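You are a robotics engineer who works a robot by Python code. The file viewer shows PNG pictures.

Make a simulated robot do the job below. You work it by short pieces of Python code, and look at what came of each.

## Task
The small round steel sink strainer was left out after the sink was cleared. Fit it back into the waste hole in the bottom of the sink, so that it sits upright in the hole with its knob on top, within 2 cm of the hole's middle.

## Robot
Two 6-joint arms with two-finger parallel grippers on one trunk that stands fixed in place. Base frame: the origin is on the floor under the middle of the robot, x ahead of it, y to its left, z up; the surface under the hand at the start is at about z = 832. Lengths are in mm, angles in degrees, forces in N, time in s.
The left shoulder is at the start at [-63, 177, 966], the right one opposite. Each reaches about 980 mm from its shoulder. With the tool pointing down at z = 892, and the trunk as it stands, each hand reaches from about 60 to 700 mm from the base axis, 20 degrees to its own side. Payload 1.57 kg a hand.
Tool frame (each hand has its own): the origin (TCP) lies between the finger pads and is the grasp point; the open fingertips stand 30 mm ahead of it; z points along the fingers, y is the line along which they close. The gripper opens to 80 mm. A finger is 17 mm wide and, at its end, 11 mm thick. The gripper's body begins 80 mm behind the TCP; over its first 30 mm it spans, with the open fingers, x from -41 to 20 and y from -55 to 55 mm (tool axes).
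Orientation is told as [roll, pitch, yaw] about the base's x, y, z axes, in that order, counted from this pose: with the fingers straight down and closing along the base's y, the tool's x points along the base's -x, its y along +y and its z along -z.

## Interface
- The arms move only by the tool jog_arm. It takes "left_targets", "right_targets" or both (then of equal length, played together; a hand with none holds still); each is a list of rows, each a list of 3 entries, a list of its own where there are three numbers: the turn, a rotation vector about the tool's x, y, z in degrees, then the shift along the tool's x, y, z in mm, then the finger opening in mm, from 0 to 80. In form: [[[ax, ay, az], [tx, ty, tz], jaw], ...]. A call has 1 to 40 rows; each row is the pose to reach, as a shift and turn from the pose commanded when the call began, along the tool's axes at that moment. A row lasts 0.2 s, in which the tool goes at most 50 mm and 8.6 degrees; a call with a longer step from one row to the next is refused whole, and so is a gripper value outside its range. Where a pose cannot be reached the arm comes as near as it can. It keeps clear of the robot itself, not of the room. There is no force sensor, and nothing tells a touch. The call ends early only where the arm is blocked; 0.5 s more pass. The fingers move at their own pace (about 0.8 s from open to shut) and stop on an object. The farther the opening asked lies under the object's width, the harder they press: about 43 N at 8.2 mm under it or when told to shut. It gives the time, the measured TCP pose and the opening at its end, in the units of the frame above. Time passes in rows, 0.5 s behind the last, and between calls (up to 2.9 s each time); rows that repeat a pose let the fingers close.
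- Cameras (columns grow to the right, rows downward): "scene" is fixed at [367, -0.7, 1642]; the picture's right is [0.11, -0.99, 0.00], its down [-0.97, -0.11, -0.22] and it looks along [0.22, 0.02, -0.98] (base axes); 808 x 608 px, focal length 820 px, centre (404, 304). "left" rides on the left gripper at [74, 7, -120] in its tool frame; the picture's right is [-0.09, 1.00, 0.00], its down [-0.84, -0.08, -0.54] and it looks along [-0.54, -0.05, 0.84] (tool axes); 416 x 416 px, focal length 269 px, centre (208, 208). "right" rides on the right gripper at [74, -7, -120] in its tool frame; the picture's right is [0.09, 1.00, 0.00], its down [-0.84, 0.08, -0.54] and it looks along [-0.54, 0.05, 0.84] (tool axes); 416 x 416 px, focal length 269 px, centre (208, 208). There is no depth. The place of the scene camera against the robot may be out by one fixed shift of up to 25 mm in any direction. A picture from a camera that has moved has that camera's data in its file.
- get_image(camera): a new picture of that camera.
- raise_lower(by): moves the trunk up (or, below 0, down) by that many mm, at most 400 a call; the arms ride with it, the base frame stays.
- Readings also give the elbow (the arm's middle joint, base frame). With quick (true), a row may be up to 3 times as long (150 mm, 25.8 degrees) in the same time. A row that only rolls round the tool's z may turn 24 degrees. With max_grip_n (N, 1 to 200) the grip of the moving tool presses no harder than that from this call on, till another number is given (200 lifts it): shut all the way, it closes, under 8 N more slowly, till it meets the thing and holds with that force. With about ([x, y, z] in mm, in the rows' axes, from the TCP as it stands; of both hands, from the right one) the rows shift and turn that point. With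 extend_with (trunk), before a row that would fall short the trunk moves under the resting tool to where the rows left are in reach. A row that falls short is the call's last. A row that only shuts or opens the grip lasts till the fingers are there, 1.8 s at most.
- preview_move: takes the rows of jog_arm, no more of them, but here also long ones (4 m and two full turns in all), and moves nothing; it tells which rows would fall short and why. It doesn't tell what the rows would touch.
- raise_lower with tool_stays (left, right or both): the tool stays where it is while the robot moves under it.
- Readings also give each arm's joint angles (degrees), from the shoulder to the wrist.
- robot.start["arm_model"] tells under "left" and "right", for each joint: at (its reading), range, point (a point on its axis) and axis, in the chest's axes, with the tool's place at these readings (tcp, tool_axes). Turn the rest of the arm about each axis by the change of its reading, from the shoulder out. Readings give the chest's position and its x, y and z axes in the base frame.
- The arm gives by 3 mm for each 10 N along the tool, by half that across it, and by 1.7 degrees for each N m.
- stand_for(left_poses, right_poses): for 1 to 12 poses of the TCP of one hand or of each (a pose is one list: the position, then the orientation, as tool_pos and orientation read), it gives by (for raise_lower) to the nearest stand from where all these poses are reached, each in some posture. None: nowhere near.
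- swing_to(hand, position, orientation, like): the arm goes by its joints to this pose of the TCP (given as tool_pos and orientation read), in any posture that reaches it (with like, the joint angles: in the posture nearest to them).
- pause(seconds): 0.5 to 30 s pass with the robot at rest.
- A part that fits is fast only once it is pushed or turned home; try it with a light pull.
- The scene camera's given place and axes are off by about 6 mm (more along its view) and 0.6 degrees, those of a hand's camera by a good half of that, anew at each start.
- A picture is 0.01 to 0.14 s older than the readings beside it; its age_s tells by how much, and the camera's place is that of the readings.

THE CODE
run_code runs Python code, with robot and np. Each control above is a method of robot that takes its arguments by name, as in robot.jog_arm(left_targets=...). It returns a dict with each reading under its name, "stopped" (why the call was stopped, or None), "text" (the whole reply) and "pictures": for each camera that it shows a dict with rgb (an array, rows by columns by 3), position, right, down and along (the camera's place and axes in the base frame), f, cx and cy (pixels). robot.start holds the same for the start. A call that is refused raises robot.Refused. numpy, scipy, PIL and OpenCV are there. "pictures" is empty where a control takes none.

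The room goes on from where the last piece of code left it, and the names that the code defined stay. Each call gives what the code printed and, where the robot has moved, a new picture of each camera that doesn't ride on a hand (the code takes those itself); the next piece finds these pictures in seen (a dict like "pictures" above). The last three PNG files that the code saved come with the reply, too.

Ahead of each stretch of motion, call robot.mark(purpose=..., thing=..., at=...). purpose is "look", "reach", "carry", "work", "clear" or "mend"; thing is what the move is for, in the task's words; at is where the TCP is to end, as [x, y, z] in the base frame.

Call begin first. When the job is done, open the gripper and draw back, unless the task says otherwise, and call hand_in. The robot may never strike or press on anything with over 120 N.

Request:
begin()

```text
The code runs in /workdir/runs/start0.
time_s: 0.0
left_tool_pos: [534.6, 240.4, 1107.8]
left_orientation: [0.0, 0.1, -0.1]
left_opening: 80.0
left_joint angles: [6.8, 26.9, 0.0, 62.4, 1.1, 80.9, -6.9]
left_elbow: [139.7, 196.1, 1242.9]
right_tool_pos: [512.6, -208.8, 1102.3]
right_orientation: [0.0, 0.0, 0.1]
right_opening: 80.0
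right_joint angles: [3.7, 20.3, 0.0, 67.4, 0.6, 80.8, -3.7]
right_elbow: [107.5, -183.6, 1266.2]
trunk travel left (down, up): [-250.0, 78.0]
chest position: [-92.2, -0.2, 970.7]
chest axes: [[0.9871, -0.0002, -0.1601], [0.0002, 1.0, 0.0], [0.1601, 0.0, 0.9871]]
at 0 s; pictures: scene
```

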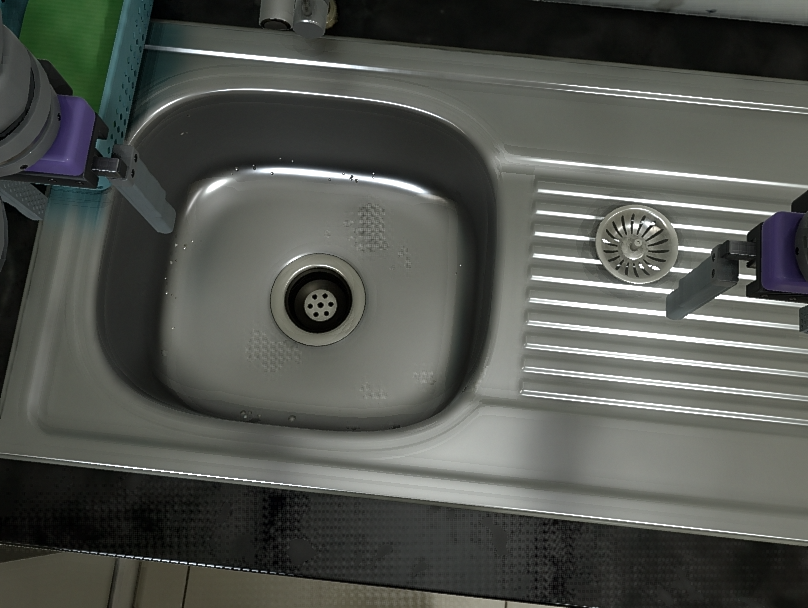

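```python
from PIL import Image
import json
print({k:v for k,v in robot.start.items() if k not in('pictures',)})
P={}
for c in ['scene','left','right']:
    r=robot.get_image(camera=c)
    p=r['pictures'][c]; P[c]=p
    print(c,{k:v for k,v in p.items() if k!='rgb'})
Image.fromarray(P['right']['rgb']).resize((832,832),Image.LANCZOS).save('r0.png')
Image.fromarray(P['left']['rgb']).resize((832,832),Image.LANCZOS).save('l0.png')
Image.fromarray(P['scene']['rgb']).crop((577,185,697,305)).resize((840,840),Image.LANCZOS).save('s0.png')
```

```text
{'stopped': None, 'text': 'time_s: 0.0\nleft_tool_pos: [534.6, 240.4, 1107.8]\nleft_orientation: [0.0, 0.1, -0.1]\nleft_opening: 80.0\nleft_joint angles: [6.8, 26.9, 0.0, 62.4, 1.1, 80.9, -6.9]\nleft_elbow: [139.7, 196.1, 1242.9]\nright_tool_pos: [512.6, -208.8, 1102.3]\nright_orientation: [0.0, 0.0, 0.1]\nright_opening: 80.0\nright_joint angles: [3.7, 20.3, 0.0, 67.4, 0.6, 80.8, -3.7]\nright_elbow: [107.5, -183.6, 1266.2]\ntrunk travel left (down, up): [-250.0, 78.0]\nchest position: [-92.2, -0.2, 970.7]\nchest axes: [[0.9871, -0.0002, -0.1601], [0.0002, 1.0, 0.0], [0.1601, 0.0, 0.9871]]', 'time_s': 0.0, 'left_tool_pos': [534.6, 240.4, 1107.8], 'left_orientation': [0.0, 0.1, -0.1], 'left_opening': 80.0, 'left_joint angles': [6.8, 26.9, 0.0, 62.4, 1.1, 80.9, -6.9], 'left_elbow': [139.7, 196.1, 1242.9], 'right_tool_pos': [512.6, -208.8, 1102.3], 'right_orientation': [0.0, 0.0, 0.1], 'right_opening': 80.0, 'right_joint angles': [3.7, 20.3, 0.0, 67.4, 0.6, 80.8, -3.7], 'right_elbow': [107.5, -183.6, 1266.2], 'trunk travel left (down, up)': [-250.0, 78.0], 'chest position': [-92.2, -0.2, 970.7], 'chest axes': [[0.9871, -0.0002, -0.1601], [0.0002, 1.0, 0.0], [0.1601, 0.0, 0.9871]], 'arm_model': {'left': {'at': [6.85, 26.88, 0.0, 62.42,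 1.11, 80.85, -6.95], 'range': [[-129.0, 129.0], [-52.0, 84.0], [0.0, 0.0], [28.0, 167.0], [-164.0, 164.0], [-115.0, 115.0], [-172.0, 172.0]], 'point': [[30.0, 176.6, -161.9], [30.0, 176.6, 0.0], [76.2, 182.1, 91.8], [184.1, 195.1, 306.1], [462.9, 228.6, 452.8], [562.1, 240.5, 452.8], [572.6, 240.5, 388.6]], 'axis': [[0.0, 0.0, 1.0], [0.0, 0.0, 0.0], [0.0, 0.0, 0.0], [0.0, 0.0, 0.0], [-0.9929, -0.1193, 0.0], [-0.1192, 0.9927, -0.0194], [-0.1601, 0.0001, 0.9871]], 'slides': [False, False, False, False, False, False, False], 'tcp': [597.4, 240.5, 235.6], 'tool_axes': [[-0.9871, 0.0002, -0.1601], [0.0002, 1.0, -0.0001], [0.1601, -0.0001, -0.9871]]}, 'right': {'at': [3.69, 20.29, 0.0, 67.38, 0.6, 80.79, -3.73], 'range': [[-129.0, 129.0], [-52.0, 84.0], [0.0, 0.0], [28.0, 167.0], [-164.0, 164.0], [-115.0, 115.0], [-172.0, 172.0]], 'point': [[30.0, -176.6, -161.9], [30.0, -176.6, 0.0], [65.6, -178.9, 96.6], [148.8, -184.2, 321.9], [440.6, -203.0, 443.7], [540.4, -209.5, 443.7], [550.8, -209.5, 379.6]], 'axis': [[0.0, 0.0, -1.0], [0.0, 0.0, 0.0], [0.0, 0.0, 0.0], [0.0, 0.0, 0.0], [0.9979, -0.0643, 0.0], [0.0643, 0.9979, 0.0105], [0.1603, 0.0, -0.9871]], 'slides': [False, False, False, False, False, False, False], 'tcp': [575.7, -209.5, 226.6], 'tool_axes': [[-0.9871, 0.0002, -0.1603], [0.0002, 1.0, 0.0], [0.1603, 0.0, -0.9871]]}}}
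scene {'position': array([ 3.670e+02, -7.000e-01,  1.642e+03]), 'right': array([ 0.1117, -0.9937,  0.    ]), 'down': array([-0.969 , -0.1089, -0.2217]), 'along': array([ 0.2204,  0.0248, -0.9751]), 'f': 820.5, 'cx': 404.0, 'cy': 304.0, 'age_s': 0.069}
left {'position': array([ 462.7,  248.5, 1228.7]), 'right': array([0.0926, 0.9957, 0.0011]), 'down': array([ 0.8368, -0.0784,  0.5418]), 'along': array([ 0.5396, -0.0493, -0.8405]), 'f': 269.3, 'cx': 208.0, 'cy': 208.0, 'age_s': 0.087}
right {'position': array([ 438.4, -216.9, 1221.2]), 'right': array([-0.0916,  0.9958, -0.0019]), 'down': array([0.8364, 0.078 , 0.5425]), 'along': array([ 0.5404,  0.0481, -0.84  ]), 'f': 269.3, 'cx': 208.0, 'cy': 208.0, 'age_s': 0.089}
at 0 s; pictures: r0.png, l0.png, s0.png
```

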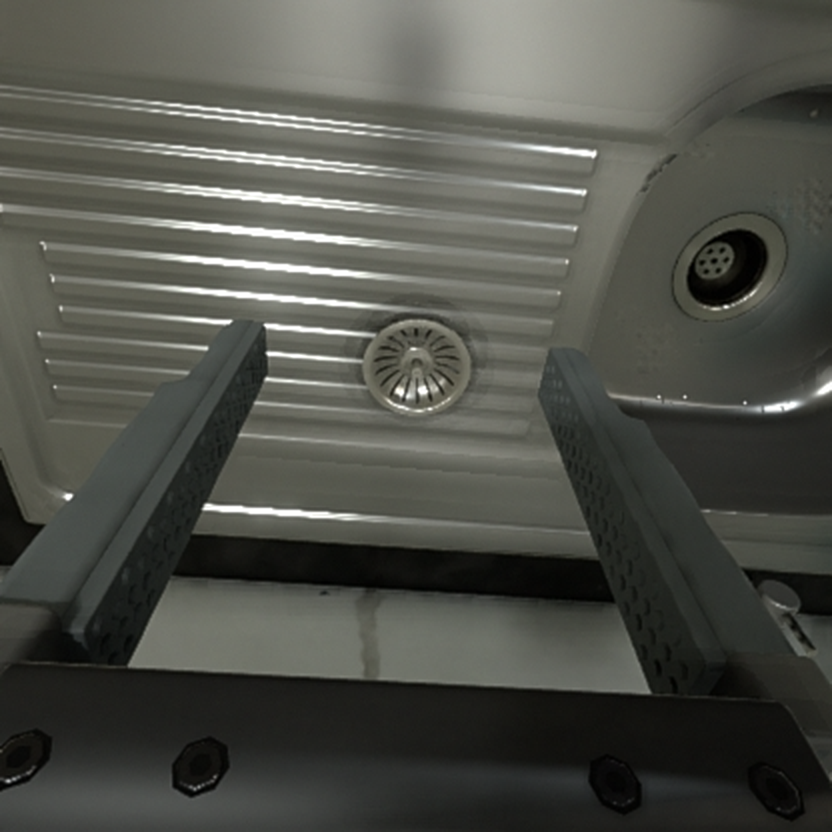

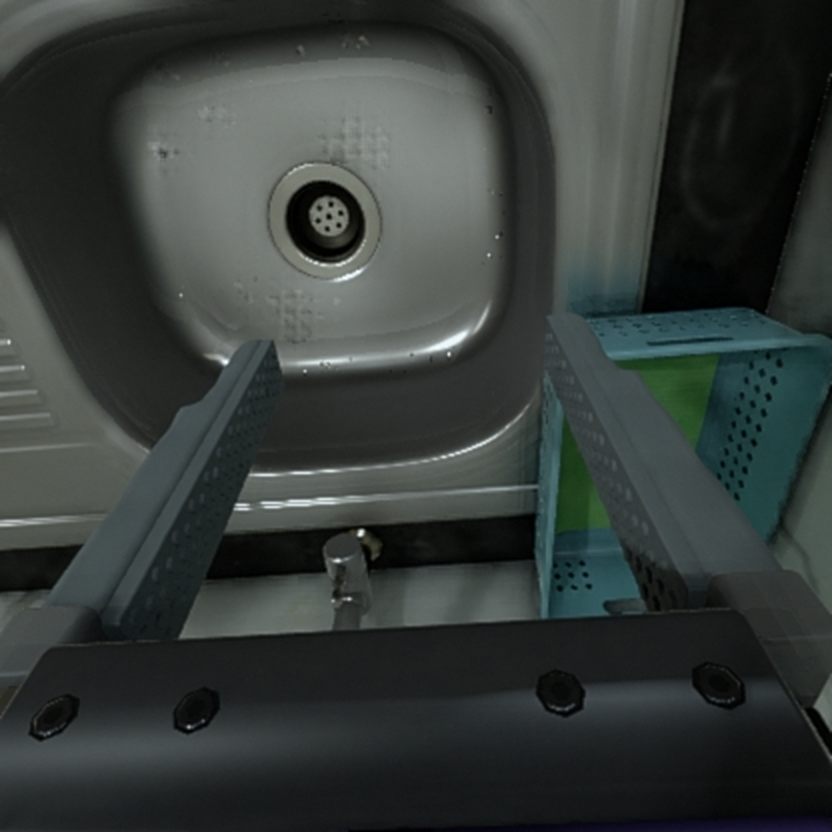

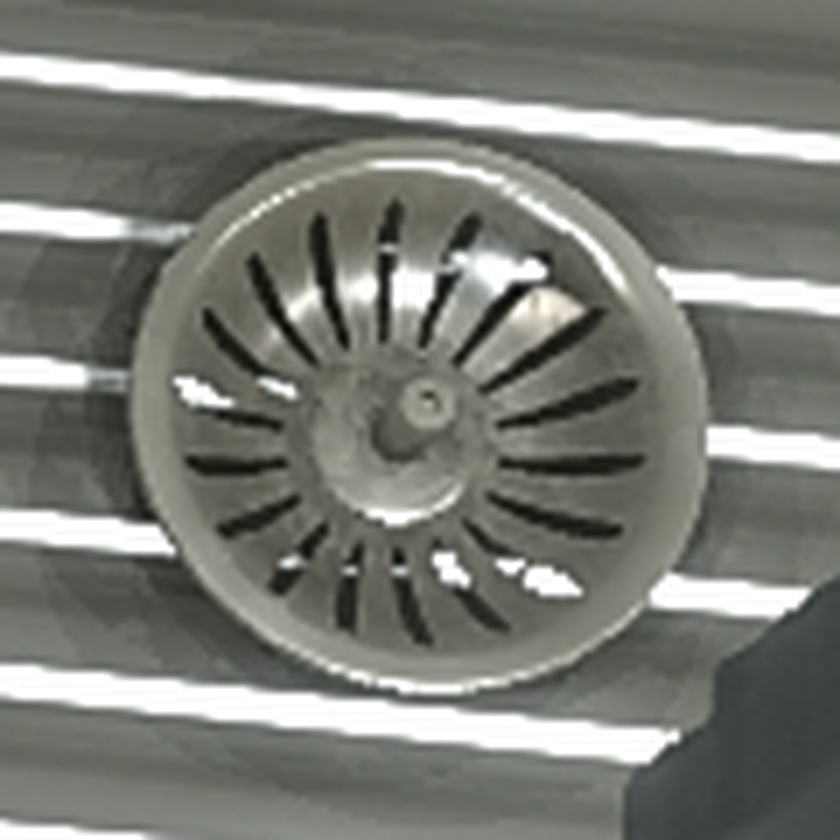

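```python
def crop(p,cx,cy,h,name,S=840):
    im=Image.fromarray(p['rgb']).crop((cx-h,cy-h,cx+h,cy+h)).resize((S,S),Image.BICUBIC)
    im.save(name); return im
def ray(p,u,v):
    d=p['along']+p['right']*(u-p['cx'])/p['f']+p['down']*(v-p['cy'])/p['f']
    return np.array(p['position'],float),d/np.linalg.norm(d)
def proj(p,X):
    d=np.asarray(X,float)-p['position']; z=d@p['along']
    return np.stack([p['cx']+p['f']*(d@p['right'])/z,p['cy']+p['f']*(d@p['down'])/z],-1)
def tri(rs):
    A=np.zeros((3,3));b=np.zeros(3)
    for o,d in rs:
        M=np.eye(3)-np.outer(d,d);A+=M;b+=M@o
    X=np.linalg.solve(A,b)
    return X,[np.linalg.norm((np.eye(3)-np.outer(d,d))@(X-o)) for o,d in rs]
def onz(p,u,v,z):
    o,d=ray(p,u,v); return o+d*(z-o[2])/d[2]
crop(P['right'],208,184,35,'a.png')
a=crop(P['scene'],318,300,60,'b.png',600);b=crop(P['left'],163,110,40,'b.png',600);c=crop(P['right'],365,133,40,'b.png',600)
W=Image.new('RGB',(1800,600));W.paste(a,(0,0));W.paste(b,(600,0));W.paste(c,(1200,0));W.save('b.png')
print(tri([ray(P['scene'],637,244.5),ray(P['right'],208.5,183.5)]))
print(tri([ray(P['scene'],318,299.5),ray(P['right'],365,133),ray(P['left'],162.5,110)]))
print(tri([ray(P['right'],365,133),ray(P['left'],162.5,110)]))
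print(tri([ray(P['scene'],320.5,305),ray(P['right'],357,130),ray(P['left'],164.5,108)]))
```

```text
(array([ 625.2922103 , -200.89310317,  867.41512966]), [np.float64(2.277337361004808), np.float64(2.2773373610050216)])
(array([587.84246278, 137.81307616, 637.09894134]), [np.float64(4.7951551289465675), np.float64(2.206808472051938), np.float64(2.9049403066795336)])
(array([587.98366272, 140.67097465, 636.63134617]), [np.float64(0.09771385666279386), np.float64(0.09771385666269976)])
(array([590.22897649, 137.40033016, 603.76307702]), [np.float64(4.547529872300692), np.float64(2.2043404610062636), np.float64(2.6221436872781108)])
at 0 s; pictures: a.png, b.png
```

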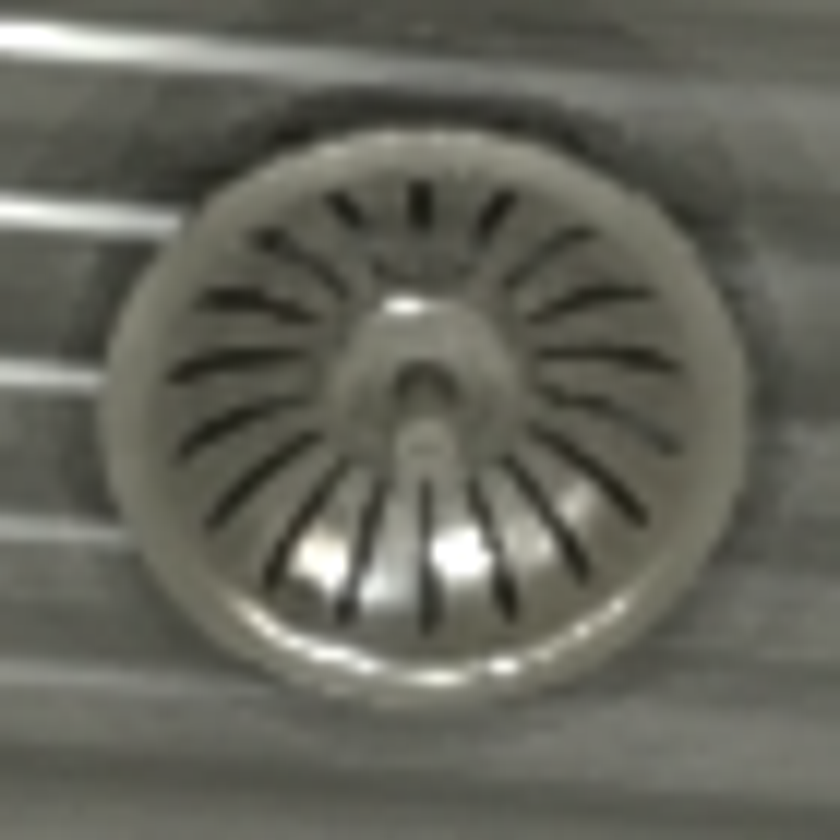

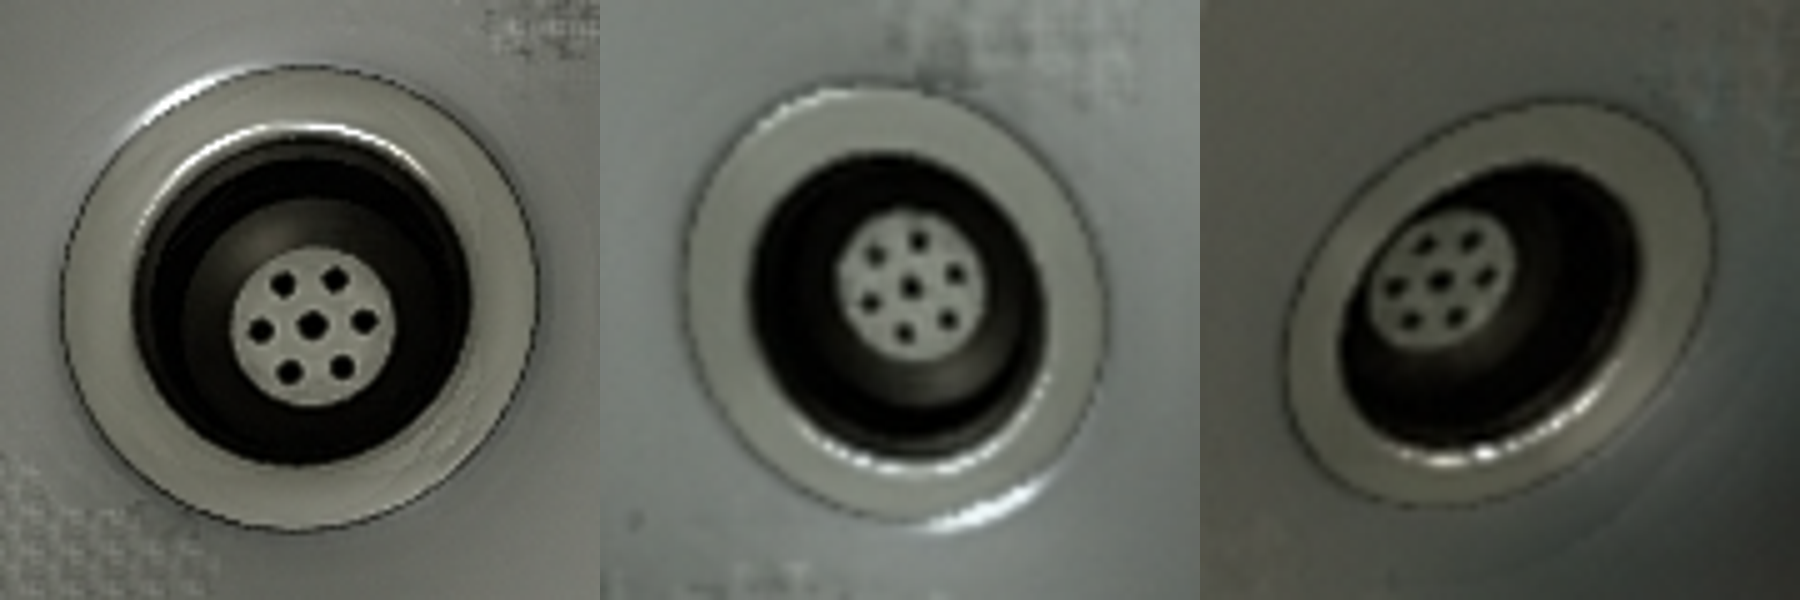

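```python
from scipy.optimize import least_squares
from scipy.ndimage import map_coordinates, gaussian_filter
# manual points on the enlarged crops
def uc(pts,cx,cy,h,S): 
    pts=np.array(pts,float); return np.stack([cx-h+pts[:,0]*2*h/S,cy-h+pts[:,1]*2*h/S],1)
sr=uc([(131,400),(160,280),(230,195),(320,150),(410,138),(500,155),(600,210),(670,290),(708,430),(690,530),(640,610),(540,675),(430,696),(320,675),(230,615),(160,520)],637,245,60,840)
rr=uc([(100,410),(125,310),(190,215),(300,148),(420,127),(540,148),(650,208),(720,300),(750,410),(730,520),(660,620),(550,688),(430,710),(300,688),(190,615),(125,520)],208,184,35,840)
def circ_res(c,n,R,p,pts):
    out=[]
    for u,v in pts:
        o,d=ray(p,u,v); X=o+d*((c-o)@n)/(d@n); out.append(np.linalg.norm(X-c)-R)
    return np.array(out)
def nn(a,b): n=np.array([a,b,1.]);return n/np.linalg.norm(n)
f=lambda x:np.r_[circ_res(x[:3],nn(*x[3:5]),x[5],P['right'],rr),circ_res(x[:3]+np.array([0,x[6],0]),nn(*x[3:5]),x[5],P['scene'],sr)]
s=least_squares(f,[625,-201,867,0,0,40,0]);print(s.x.round(3),np.std(s.fun))
kt=tri([ray(P['scene'],*uc([(429,403)],637,245,60,840)[0]),ray(P['right'],*uc([(425,447)],208,184,35,840)[0])]);print('knob top',kt)
kb=tri([ray(P['scene'],*uc([(393,437)],637,245,60,840)[0]),ray(P['right'],*uc([(425,385)],208,184,35,840)[0])]);print('knob base',kb)
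# hole outer ring
def ring(p,c,R):
    g=gaussian_filter(p['rgb'].astype(float).mean(2),0.5);pts=[]
    for a in np.linspace(0,2*np.pi,48,endpoint=False):
        rs=np.linspace(R-6,R+6,49);X=c+np.outer(rs,[np.cos(a),np.sin(a),0]);uv=proj(p,X)
        v=map_coordinates(g,[uv[:,1]-.5,uv[:,0]-.5],order=3);i=np.argmin(v)
        if 3<i<45:pts.append(uv[i])
    return np.array(pts)
H={}
for c,c0 in [('scene',onz(P['scene'],318,299.5,637)),('left',onz(P['left'],162.5,110,637)),('right',onz(P['right'],365,133,637))]:
    H[c]=ring(P[c],c0,60)
    s=least_squares(lambda x:circ_res(np.r_[x[:2],637],nn(0,0),x[2],P[c],H[c]),[588,139,60],loss='soft_l1');print(c,len(H[c]),s.x,np.std(s.fun))
# rib ends as common features
a=Image.fromarray(P['scene']['rgb']).crop((500,160,600,420)).resize((400,1040),Image.BICUBIC)
b=Image.fromarray(P['right']['rgb']).crop((240,60,320,230)).resize((480,1020),Image.BICUBIC)
W=Image.new('RGB',(900,1040));W.paste(a,(0,0));W.paste(b,(410,0));W.save('c.png')
```

```text
[ 6.31254e+02 -1.99201e+02  8.56968e+02 -2.50000e-02 -1.60000e-02
  4.11690e+01 -5.67300e+00] 0.14791853763212065
knob top (array([ 625.76688797, -200.66054444,  873.96830946]), [np.float64(1.6717808650304322), np.float64(1.671780865030362)])
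knob base (array([ 626.19381172, -200.52208567,  856.42796397]), [np.float64(1.5278813636889486), np.float64(1.5278813636891069)])
scene 48 [587.84530983 132.88177162  59.81818534] 0.35621161205432156
left 48 [590.66022849 139.3748883   59.58064755] 1.0201844447510495
right 46 [592.58638204 140.86474492  60.24145891] 0.2569699406624192
at 0 s; pictures: c.png
```

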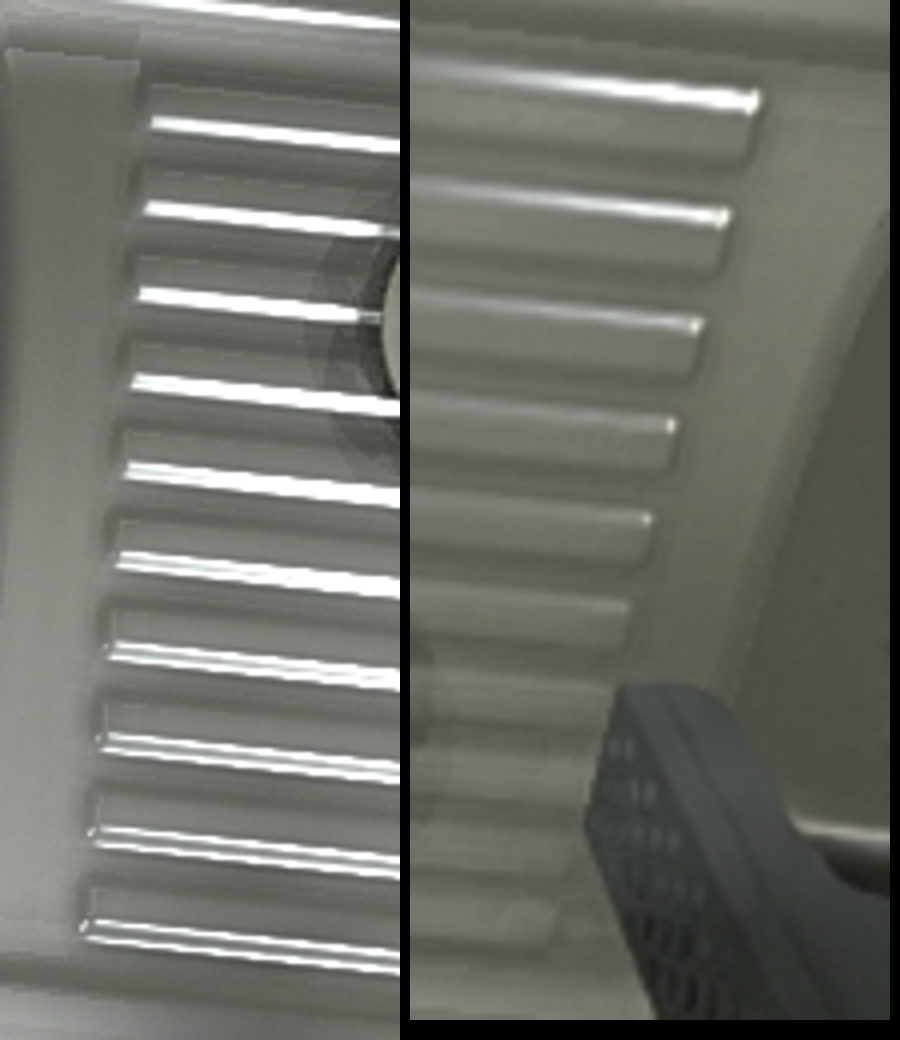

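```python
from scipy.spatial.transform import Rotation as Rot
R0=np.diag([-1.,1,-1])
def Rof(o): return Rot.from_euler('xyz',o,degrees=True).as_matrix()@R0
for nm,uv in dict(front=(300,432),right=(495,290),left=(100,280),back=(300,92),fr=(450,410)).items(): print(nm,onz(P['scene'],*uv,832).round())
print('tap',tri([ray(P['scene'],312,18),ray(P['left'],171,273)]))
print('rib',tri([ray(P['scene'],500+86/4,160+930/4),ray(P['right'],240+(755-410)/6,60+100/6)]))
cur=dict(p=np.array(robot.start['right_tool_pos']),R=Rof(robot.start['right_orientation']))
def row(p,o,j,cur=cur):
    return [Rot.from_matrix(cur['R'].T@Rof(o)).as_rotvec(degrees=True).tolist(),(cur['R'].T@(np.array(p)-cur['p'])).tolist(),j]
rows=[row(p,[0,0,0],30) for p in [(627,-200,950),(627,-200,890),(625,-190,945),(605,0,940),(595,90,850),(591,140,750),(591,140,660)]]
print(robot.preview_move(right_targets=rows)['text'])
print(robot.stand_for(right_poses=[[627,-200,890,0,0,0],[605,0,940,0,0,0],[591,140,660,0,0,0]])['text'])
```

```text
front [411. 107. 832.]
right [575. -70. 832.]
left [540. 331. 832.]
back [770. 157. 832.]
fr [449. -37. 832.]
tap (array([832.08312757, 146.73971635, 872.20252048]), [np.float64(2.8672702729340185), np.float64(2.867270272934115)])
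rib (array([ 471.94154727, -102.92140083,  851.55488201]), [np.float64(0.5929837220734163), np.float64(0.5929837220734931)])
every row is in reach
by: None
at 0 s; pictures: scene
```

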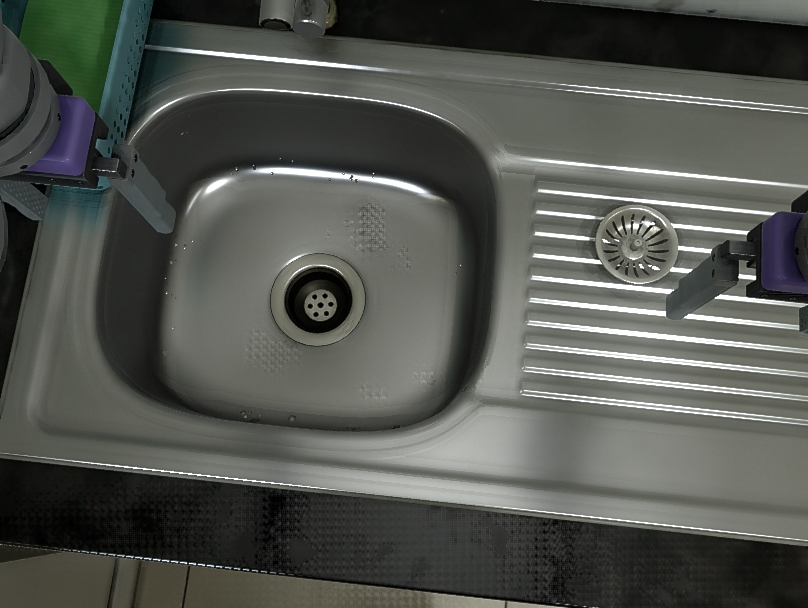

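```python
for p in [[627,-200,890],[627,-200,950],[605,0,940],[595,90,850],[591,140,750],[591,140,700],[591,140,660],[591,140,640]]:
    print(p,robot.stand_for(right_poses=[p+[0,0,0]])['text'], '|', robot.preview_move(right_targets=[row(p,[0,0,0],30)])['text'])
r=robot.preview_move(right_targets=rows);print({k:v for k,v in r.items() if k!='pictures'})
for x in [600,610,620,640,660]:
    print(x,robot.preview_move(right_targets=[row([x,140,660],[0,0,0],30)])['text'])
```

```text
[627, -200, 890] by: 0.0 | every row is in reach
[627, -200, 950] by: 0.0 | every row is in reach
[605, 0, 940] by: 0.0 | every row is in reach
[595, 90, 850] by: 0.0 | every row is in reach
[591, 140, 750] by: None | every row is in reach
[591, 140, 700] by: None | every row is in reach
[591, 140, 660] by: None | every row is in reach
[591, 140, 640] by: None | every row is in reach
{'stopped': None, 'text': 'every row is in reach', 'every row is in reach': ''}
600 every row is in reach
610 every row is in reach
620 every row is in reach
640 right hand would fall short: row 1 (row 1: joint 2 at its end (1 is at the shoulder); short by 25.0 mm and 0.0 degrees; no clear posture reaches the last pose from here; it does with the tool turned by [21.0, -21.0, 0.0] degrees about the base axes; with extend_with the robot looks for a place from which the rows are in reach)
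660 right hand would fall short: row 1 (row 1: joint 2 at its end (1 is at the shoulder); short by 62.0 mm and 0.0 degrees; no clear posture reaches the last pose from here; it does with the tool turned by [21.0, -21.0, 0.0] degrees about the base axes; with extend_with the robot looks for a place from which the rows are in reach)
at 0 s; pictures: scene
```

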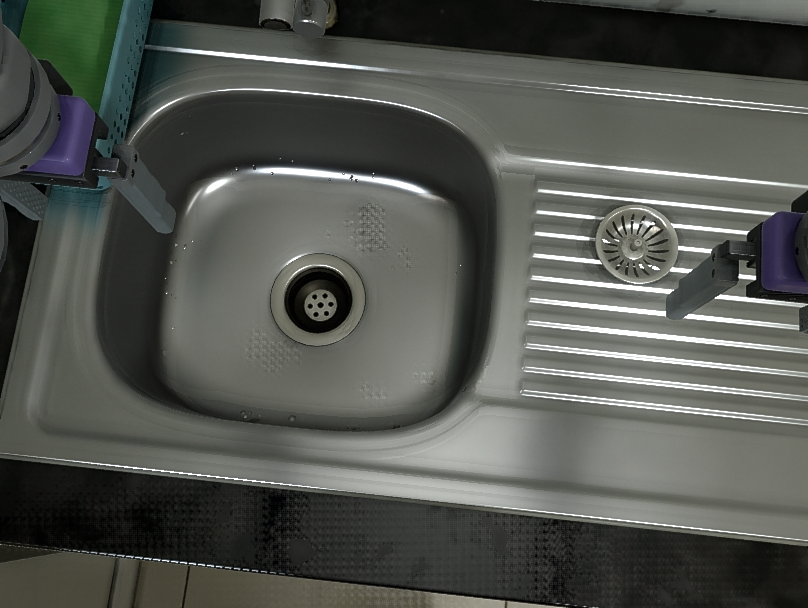

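```python
from scipy.interpolate import CubicSpline, PchipInterpolator
state=dict(p=np.array(robot.start['right_tool_pos']),R=Rof(robot.start['right_orientation']),j=80.)
def plan(pts,o=(0,0,0),j=None,n=None,vmax=42):
    pts=np.vstack([state['p']]+[np.array(p,float) for p in pts])
    d=np.r_[0,np.cumsum(np.linalg.norm(np.diff(pts,axis=0),axis=1))]
    sp=PchipInterpolator(d,pts); dense=sp(np.linspace(0,d[-1],500))
    L=np.r_[0,np.cumsum(np.linalg.norm(np.diff(dense,axis=0),axis=1))]
    if n is None: n=max(2,int(np.ceil(L[-1]*1.5/vmax)))
    t=np.arange(1,n+1)/n; s=3*t*t-2*t**3
    path=np.stack([np.interp(s*L[-1],L,dense[:,k]) for k in range(3)],1)
    rv=Rot.from_matrix(state['R'].T@Rof(o)).as_rotvec(degrees=True)
    j=state['j'] if j is None else j
    rows=[[(rv*si).tolist(),(state['R'].T@(p-state['p'])).tolist(),float(state['j']+(j-state['j'])*si)] for p,si in zip(path,s)]
    return rows,path,dict(p=path[-1],R=Rof(o),j=j)
def go(pl,extra=(),**kw):
    rows,path,end=pl
    r=robot.jog_arm(right_targets=rows+list(extra),**kw); state.update(end)
    print(r['stopped'],{k:r[k] for k in ['time_s','right_tool_pos','right_orientation','right_opening','right_joint angles','right_elbow','chest position'] if k in r})
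    return r
def snap(c='right'):
    return robot.get_image(camera=c)['pictures'][c]
robot.mark(purpose='reach',thing='sink strainer',at=[627,-200,940])
r=go(plan([(595,-202,1025),(627,-200,940)],j=28))
p1=snap();print({k:v for k,v in p1.items() if k!='rgb'})
Image.fromarray(p1['rgb']).resize((832,832),Image.LANCZOS).save('r1.png')
crop(p1,208,155,70,'a.png',980)
```

```text
None {'time_s': 2.5, 'right_tool_pos': [624.9, -201.3, 938.8], 'right_orientation': [0.0, -0.1, 0.1], 'right_opening': 28.2, 'right_joint angles': [2.1, 43.7, 0.0, 80.4, 0.4, 80.7, -2.2], 'right_elbow': [211.3, -185.7, 1173.2], 'chest position': [-92.2, -0.2, 970.7]}
{'position': array([ 552.7, -207.5, 1058.9]), 'right': array([-0.0932,  0.9957,  0.0019]), 'down': array([0.8366, 0.0773, 0.5424]), 'along': array([ 0.5399,  0.0521, -0.8401]), 'f': 269.3, 'cx': 208.0, 'cy': 208.0, 'age_s': 0.071}
at 2 s; pictures: scene, r1.png, a.png
```

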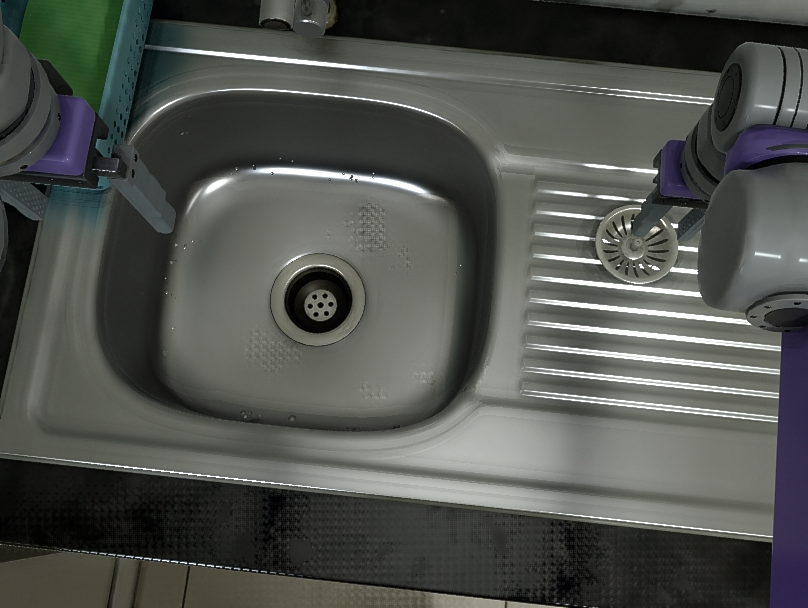

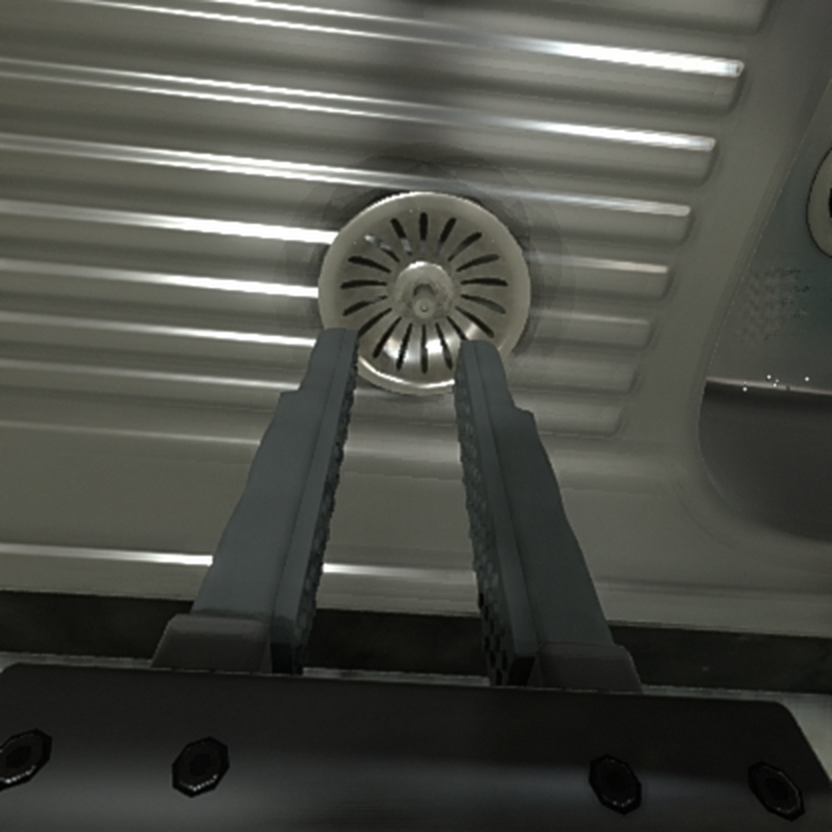

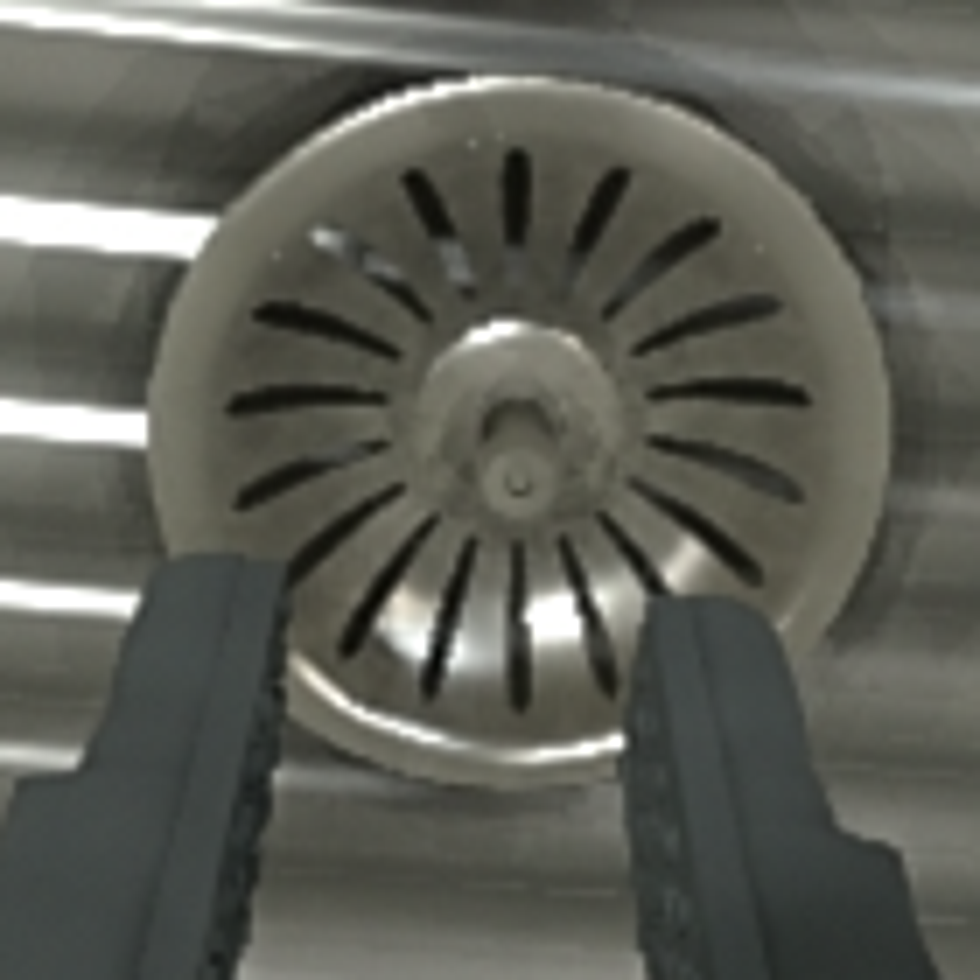

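```python
r=robot.get_image(camera='right');p1b=r['pictures']['right'];print(r['text']);print({k:v for k,v in p1b.items() if k!='rgb'})
r1=uc([(146,410),(165,330),(218,225),(300,148),(400,96),(520,75),(640,95),(740,152),(820,238),(870,335),(891,440),(876,555),(835,645),(600,780),(520,788),(420,774),(330,735),(163,530)],208,155,70,980)
def edge_fit(p,c,n,R,skip=lambda uv:False,w=2.5):
    g=gaussian_filter(p['rgb'].astype(float).mean(2),0.5);pts=[]
    for a in np.linspace(0,2*np.pi,72,endpoint=False):
        e=np.array([np.cos(a),np.sin(a),0]);e-=n*(e@n)
        rs=np.linspace(R-w,R+w,41);uv=proj(p,c+np.outer(rs,e))
        v=map_coordinates(g,[uv[:,1]-.5,uv[:,0]-.5],order=3);d=np.abs(np.gradient(v));i=np.argmax(d)
        if 3<i<37 and not skip(uv[i]) and v.max()<170:pts.append(uv[i])
    return np.array(pts)
f=lambda x:np.r_[circ_res(x[:3],nn(*x[3:5]),x[5],P['right'],rr),circ_res(x[:3],nn(*x[3:5]),x[5],p1,r1)]
s=least_squares(f,[625,-201,867,0,0,40]);print(s.x.round(3),np.std(s.fun))
for R in [39,40,41,42]:
    s1=least_squares(lambda x:circ_res(x[:3],nn(*x[3:5]),R,p1,r1),[625,-201,867,0,0]);s0=least_squares(lambda x:circ_res(x[:3],nn(*s1.x[3:5]),R,P['right'],rr),[625,-201,867])
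    print(R,s1.x.round(3),s0.x.round(2))
print('top',tri([ray(p1,*uc([(518,484)],208,155,70,980)[0]),ray(P['right'],*uc([(425,447)],208,184,35,840)[0])]))
# fingertip check
tcp=p1['position']-Rof([0,-0.1,0.1])@np.array([74,-7,-120.]);print('tcp',tcp)
for sy in(-1,1):
  for sx in(-8.5,0,8.5):
    X=tcp+Rof([0,-.1,.1])@np.array([sx,sy*14.1,30]);print(sy,sx,((proj(p1,X)-[138,85])*7).round())
tcp0=P['right']['position']-Rof([0,0,0.1])@np.array([74,-7,-120.])
for sy in(-1,1):
  for sx in(-8.5,0,8.5):
    X=tcp0+Rof([0,0,.1])@np.array([sx,sy*40,30]);print(sy,sx,(proj(P['right'],X)*2).round())
# scene view of the fingers
crop(seen['scene'],660,225,60,'s1.png')
a=crop(P['right'],125,178,30,'b.png',720);b=crop(P['right'],280,190,30,'b.png',720)
W=Image.new('RGB',(1440,720));W.paste(a,(0,0));W.paste(b,(720,0));W.save('b.png')
```

```text
taken
{'position': array([ 552.7, -207.5, 1058.9]), 'right': array([-0.0932,  0.9957,  0.0019]), 'down': array([0.8366, 0.0773, 0.5424]), 'along': array([ 0.5399,  0.0521, -0.8401]), 'f': 269.3, 'cx': 208.0, 'cy': 208.0, 'age_s': 0.071}
[ 6.28287e+02 -1.98327e+02  8.62456e+02 -6.00000e-03 -5.90000e-02
  4.05540e+01] 1.0061001243256242
39 [ 6.25318e+02 -1.97698e+02  8.70418e+02  2.80000e-02 -9.00000e-02] [ 618.68 -200.66  881.13]
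40 [ 6.27180e+02 -1.97446e+02  8.65585e+02  2.80000e-02 -9.00000e-02] [ 623.3  -200.24  872.41]
41 [ 6.29042e+02 -1.97195e+02  8.60752e+02  2.80000e-02 -9.00000e-02] [ 627.92 -199.82  863.69]
42 [ 6.30904e+02 -1.96944e+02  8.55919e+02  2.80000e-02 -9.00000e-02] [ 632.54 -199.41  854.97]
top (array([ 627.15464292, -198.38796556,  868.45034077]), [np.float64(1.2132937680592804), np.float64(1.2132937680593667)])
tcp [ 626.89699637 -200.37049102  939.02933707]
-1 -8.5 [325. 722.]
-1 0 [329. 637.]
-1 8.5 [334. 547.]
1 -8.5 [634. 746.]
1 0 [647. 663.]
1 8.5 [661. 575.]
-1 -8.5 [289. 369.]
-1 0 [288. 344.]
-1 8.5 [286. 318.]
1 -8.5 [540. 389.]
1 0 [546. 365.]
1 8.5 [552. 340.]
at 2 s; pictures: s1.png, b.png
```

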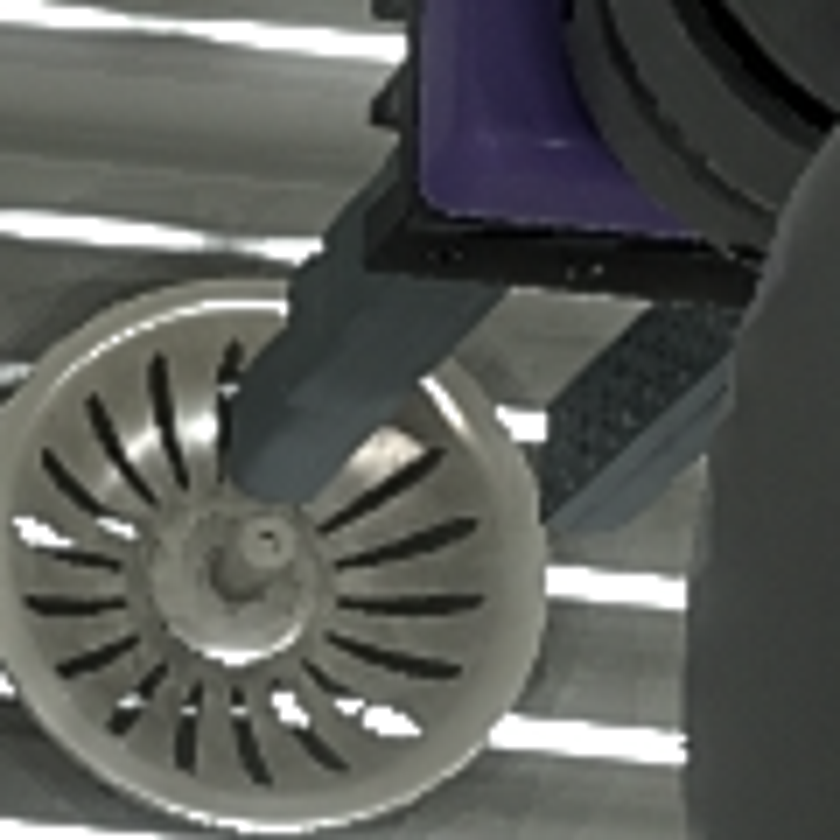

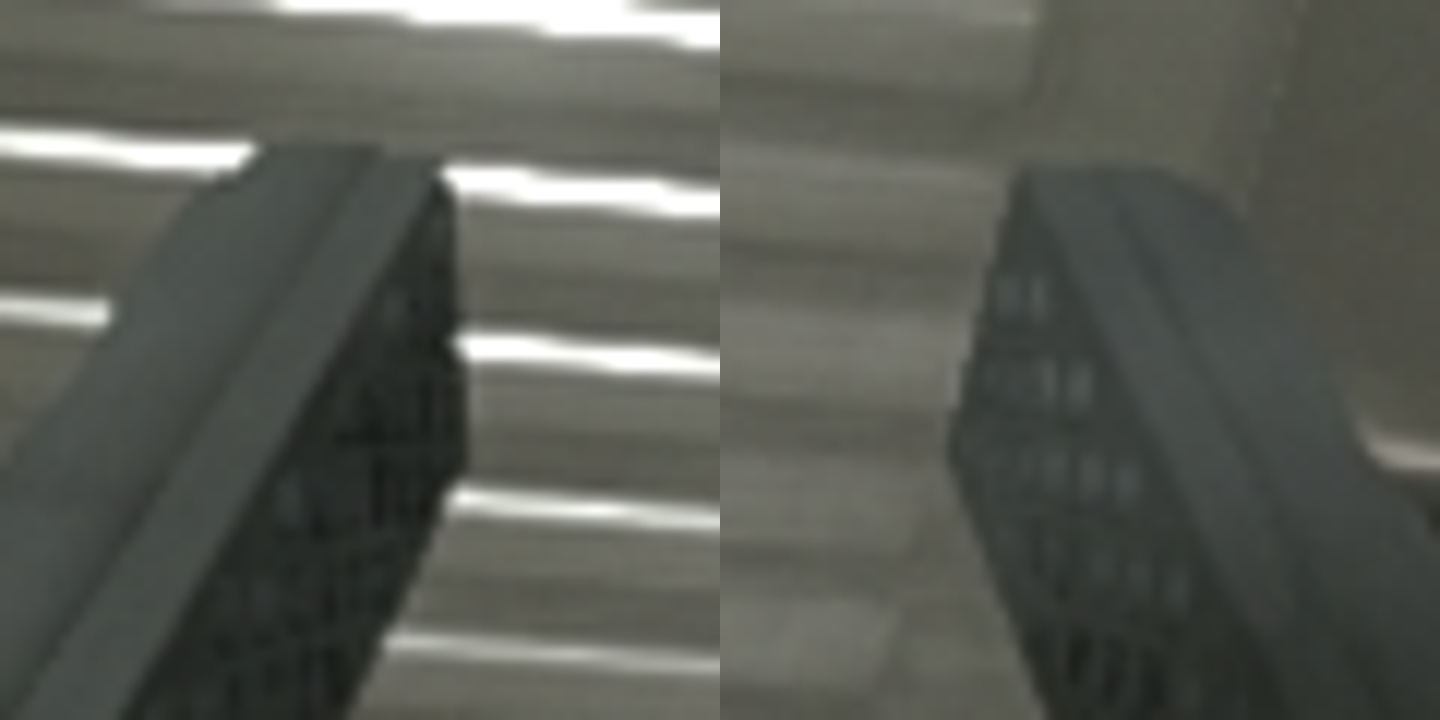

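```python
def stack(c='right',n=6):
    ps=[snap(c) for _ in range(n)]; p=dict(ps[0]); p['rgb']=np.mean([q['rgb'] for q in ps],0).round().astype(np.uint8); return p
p1=stack()
def enh(p,box,k,lo=20,hi=130):
    a=np.clip((p['rgb'].astype(float)-lo)/(hi-lo),0,1)*255
    return Image.fromarray(a.astype(np.uint8)).crop(box).resize(((box[2]-box[0])*k,(box[3]-box[1])*k),Image.BICUBIC)
enh(P['right'],(0,150,416,416),4).save('a.png')
enh(p1,(0,150,416,416),4).save('b.png')
enh(p1,(280,0,416,230),5,50,180).save('c.png')
```

```text
at 2 s; pictures: a.png, b.png, c.png
```

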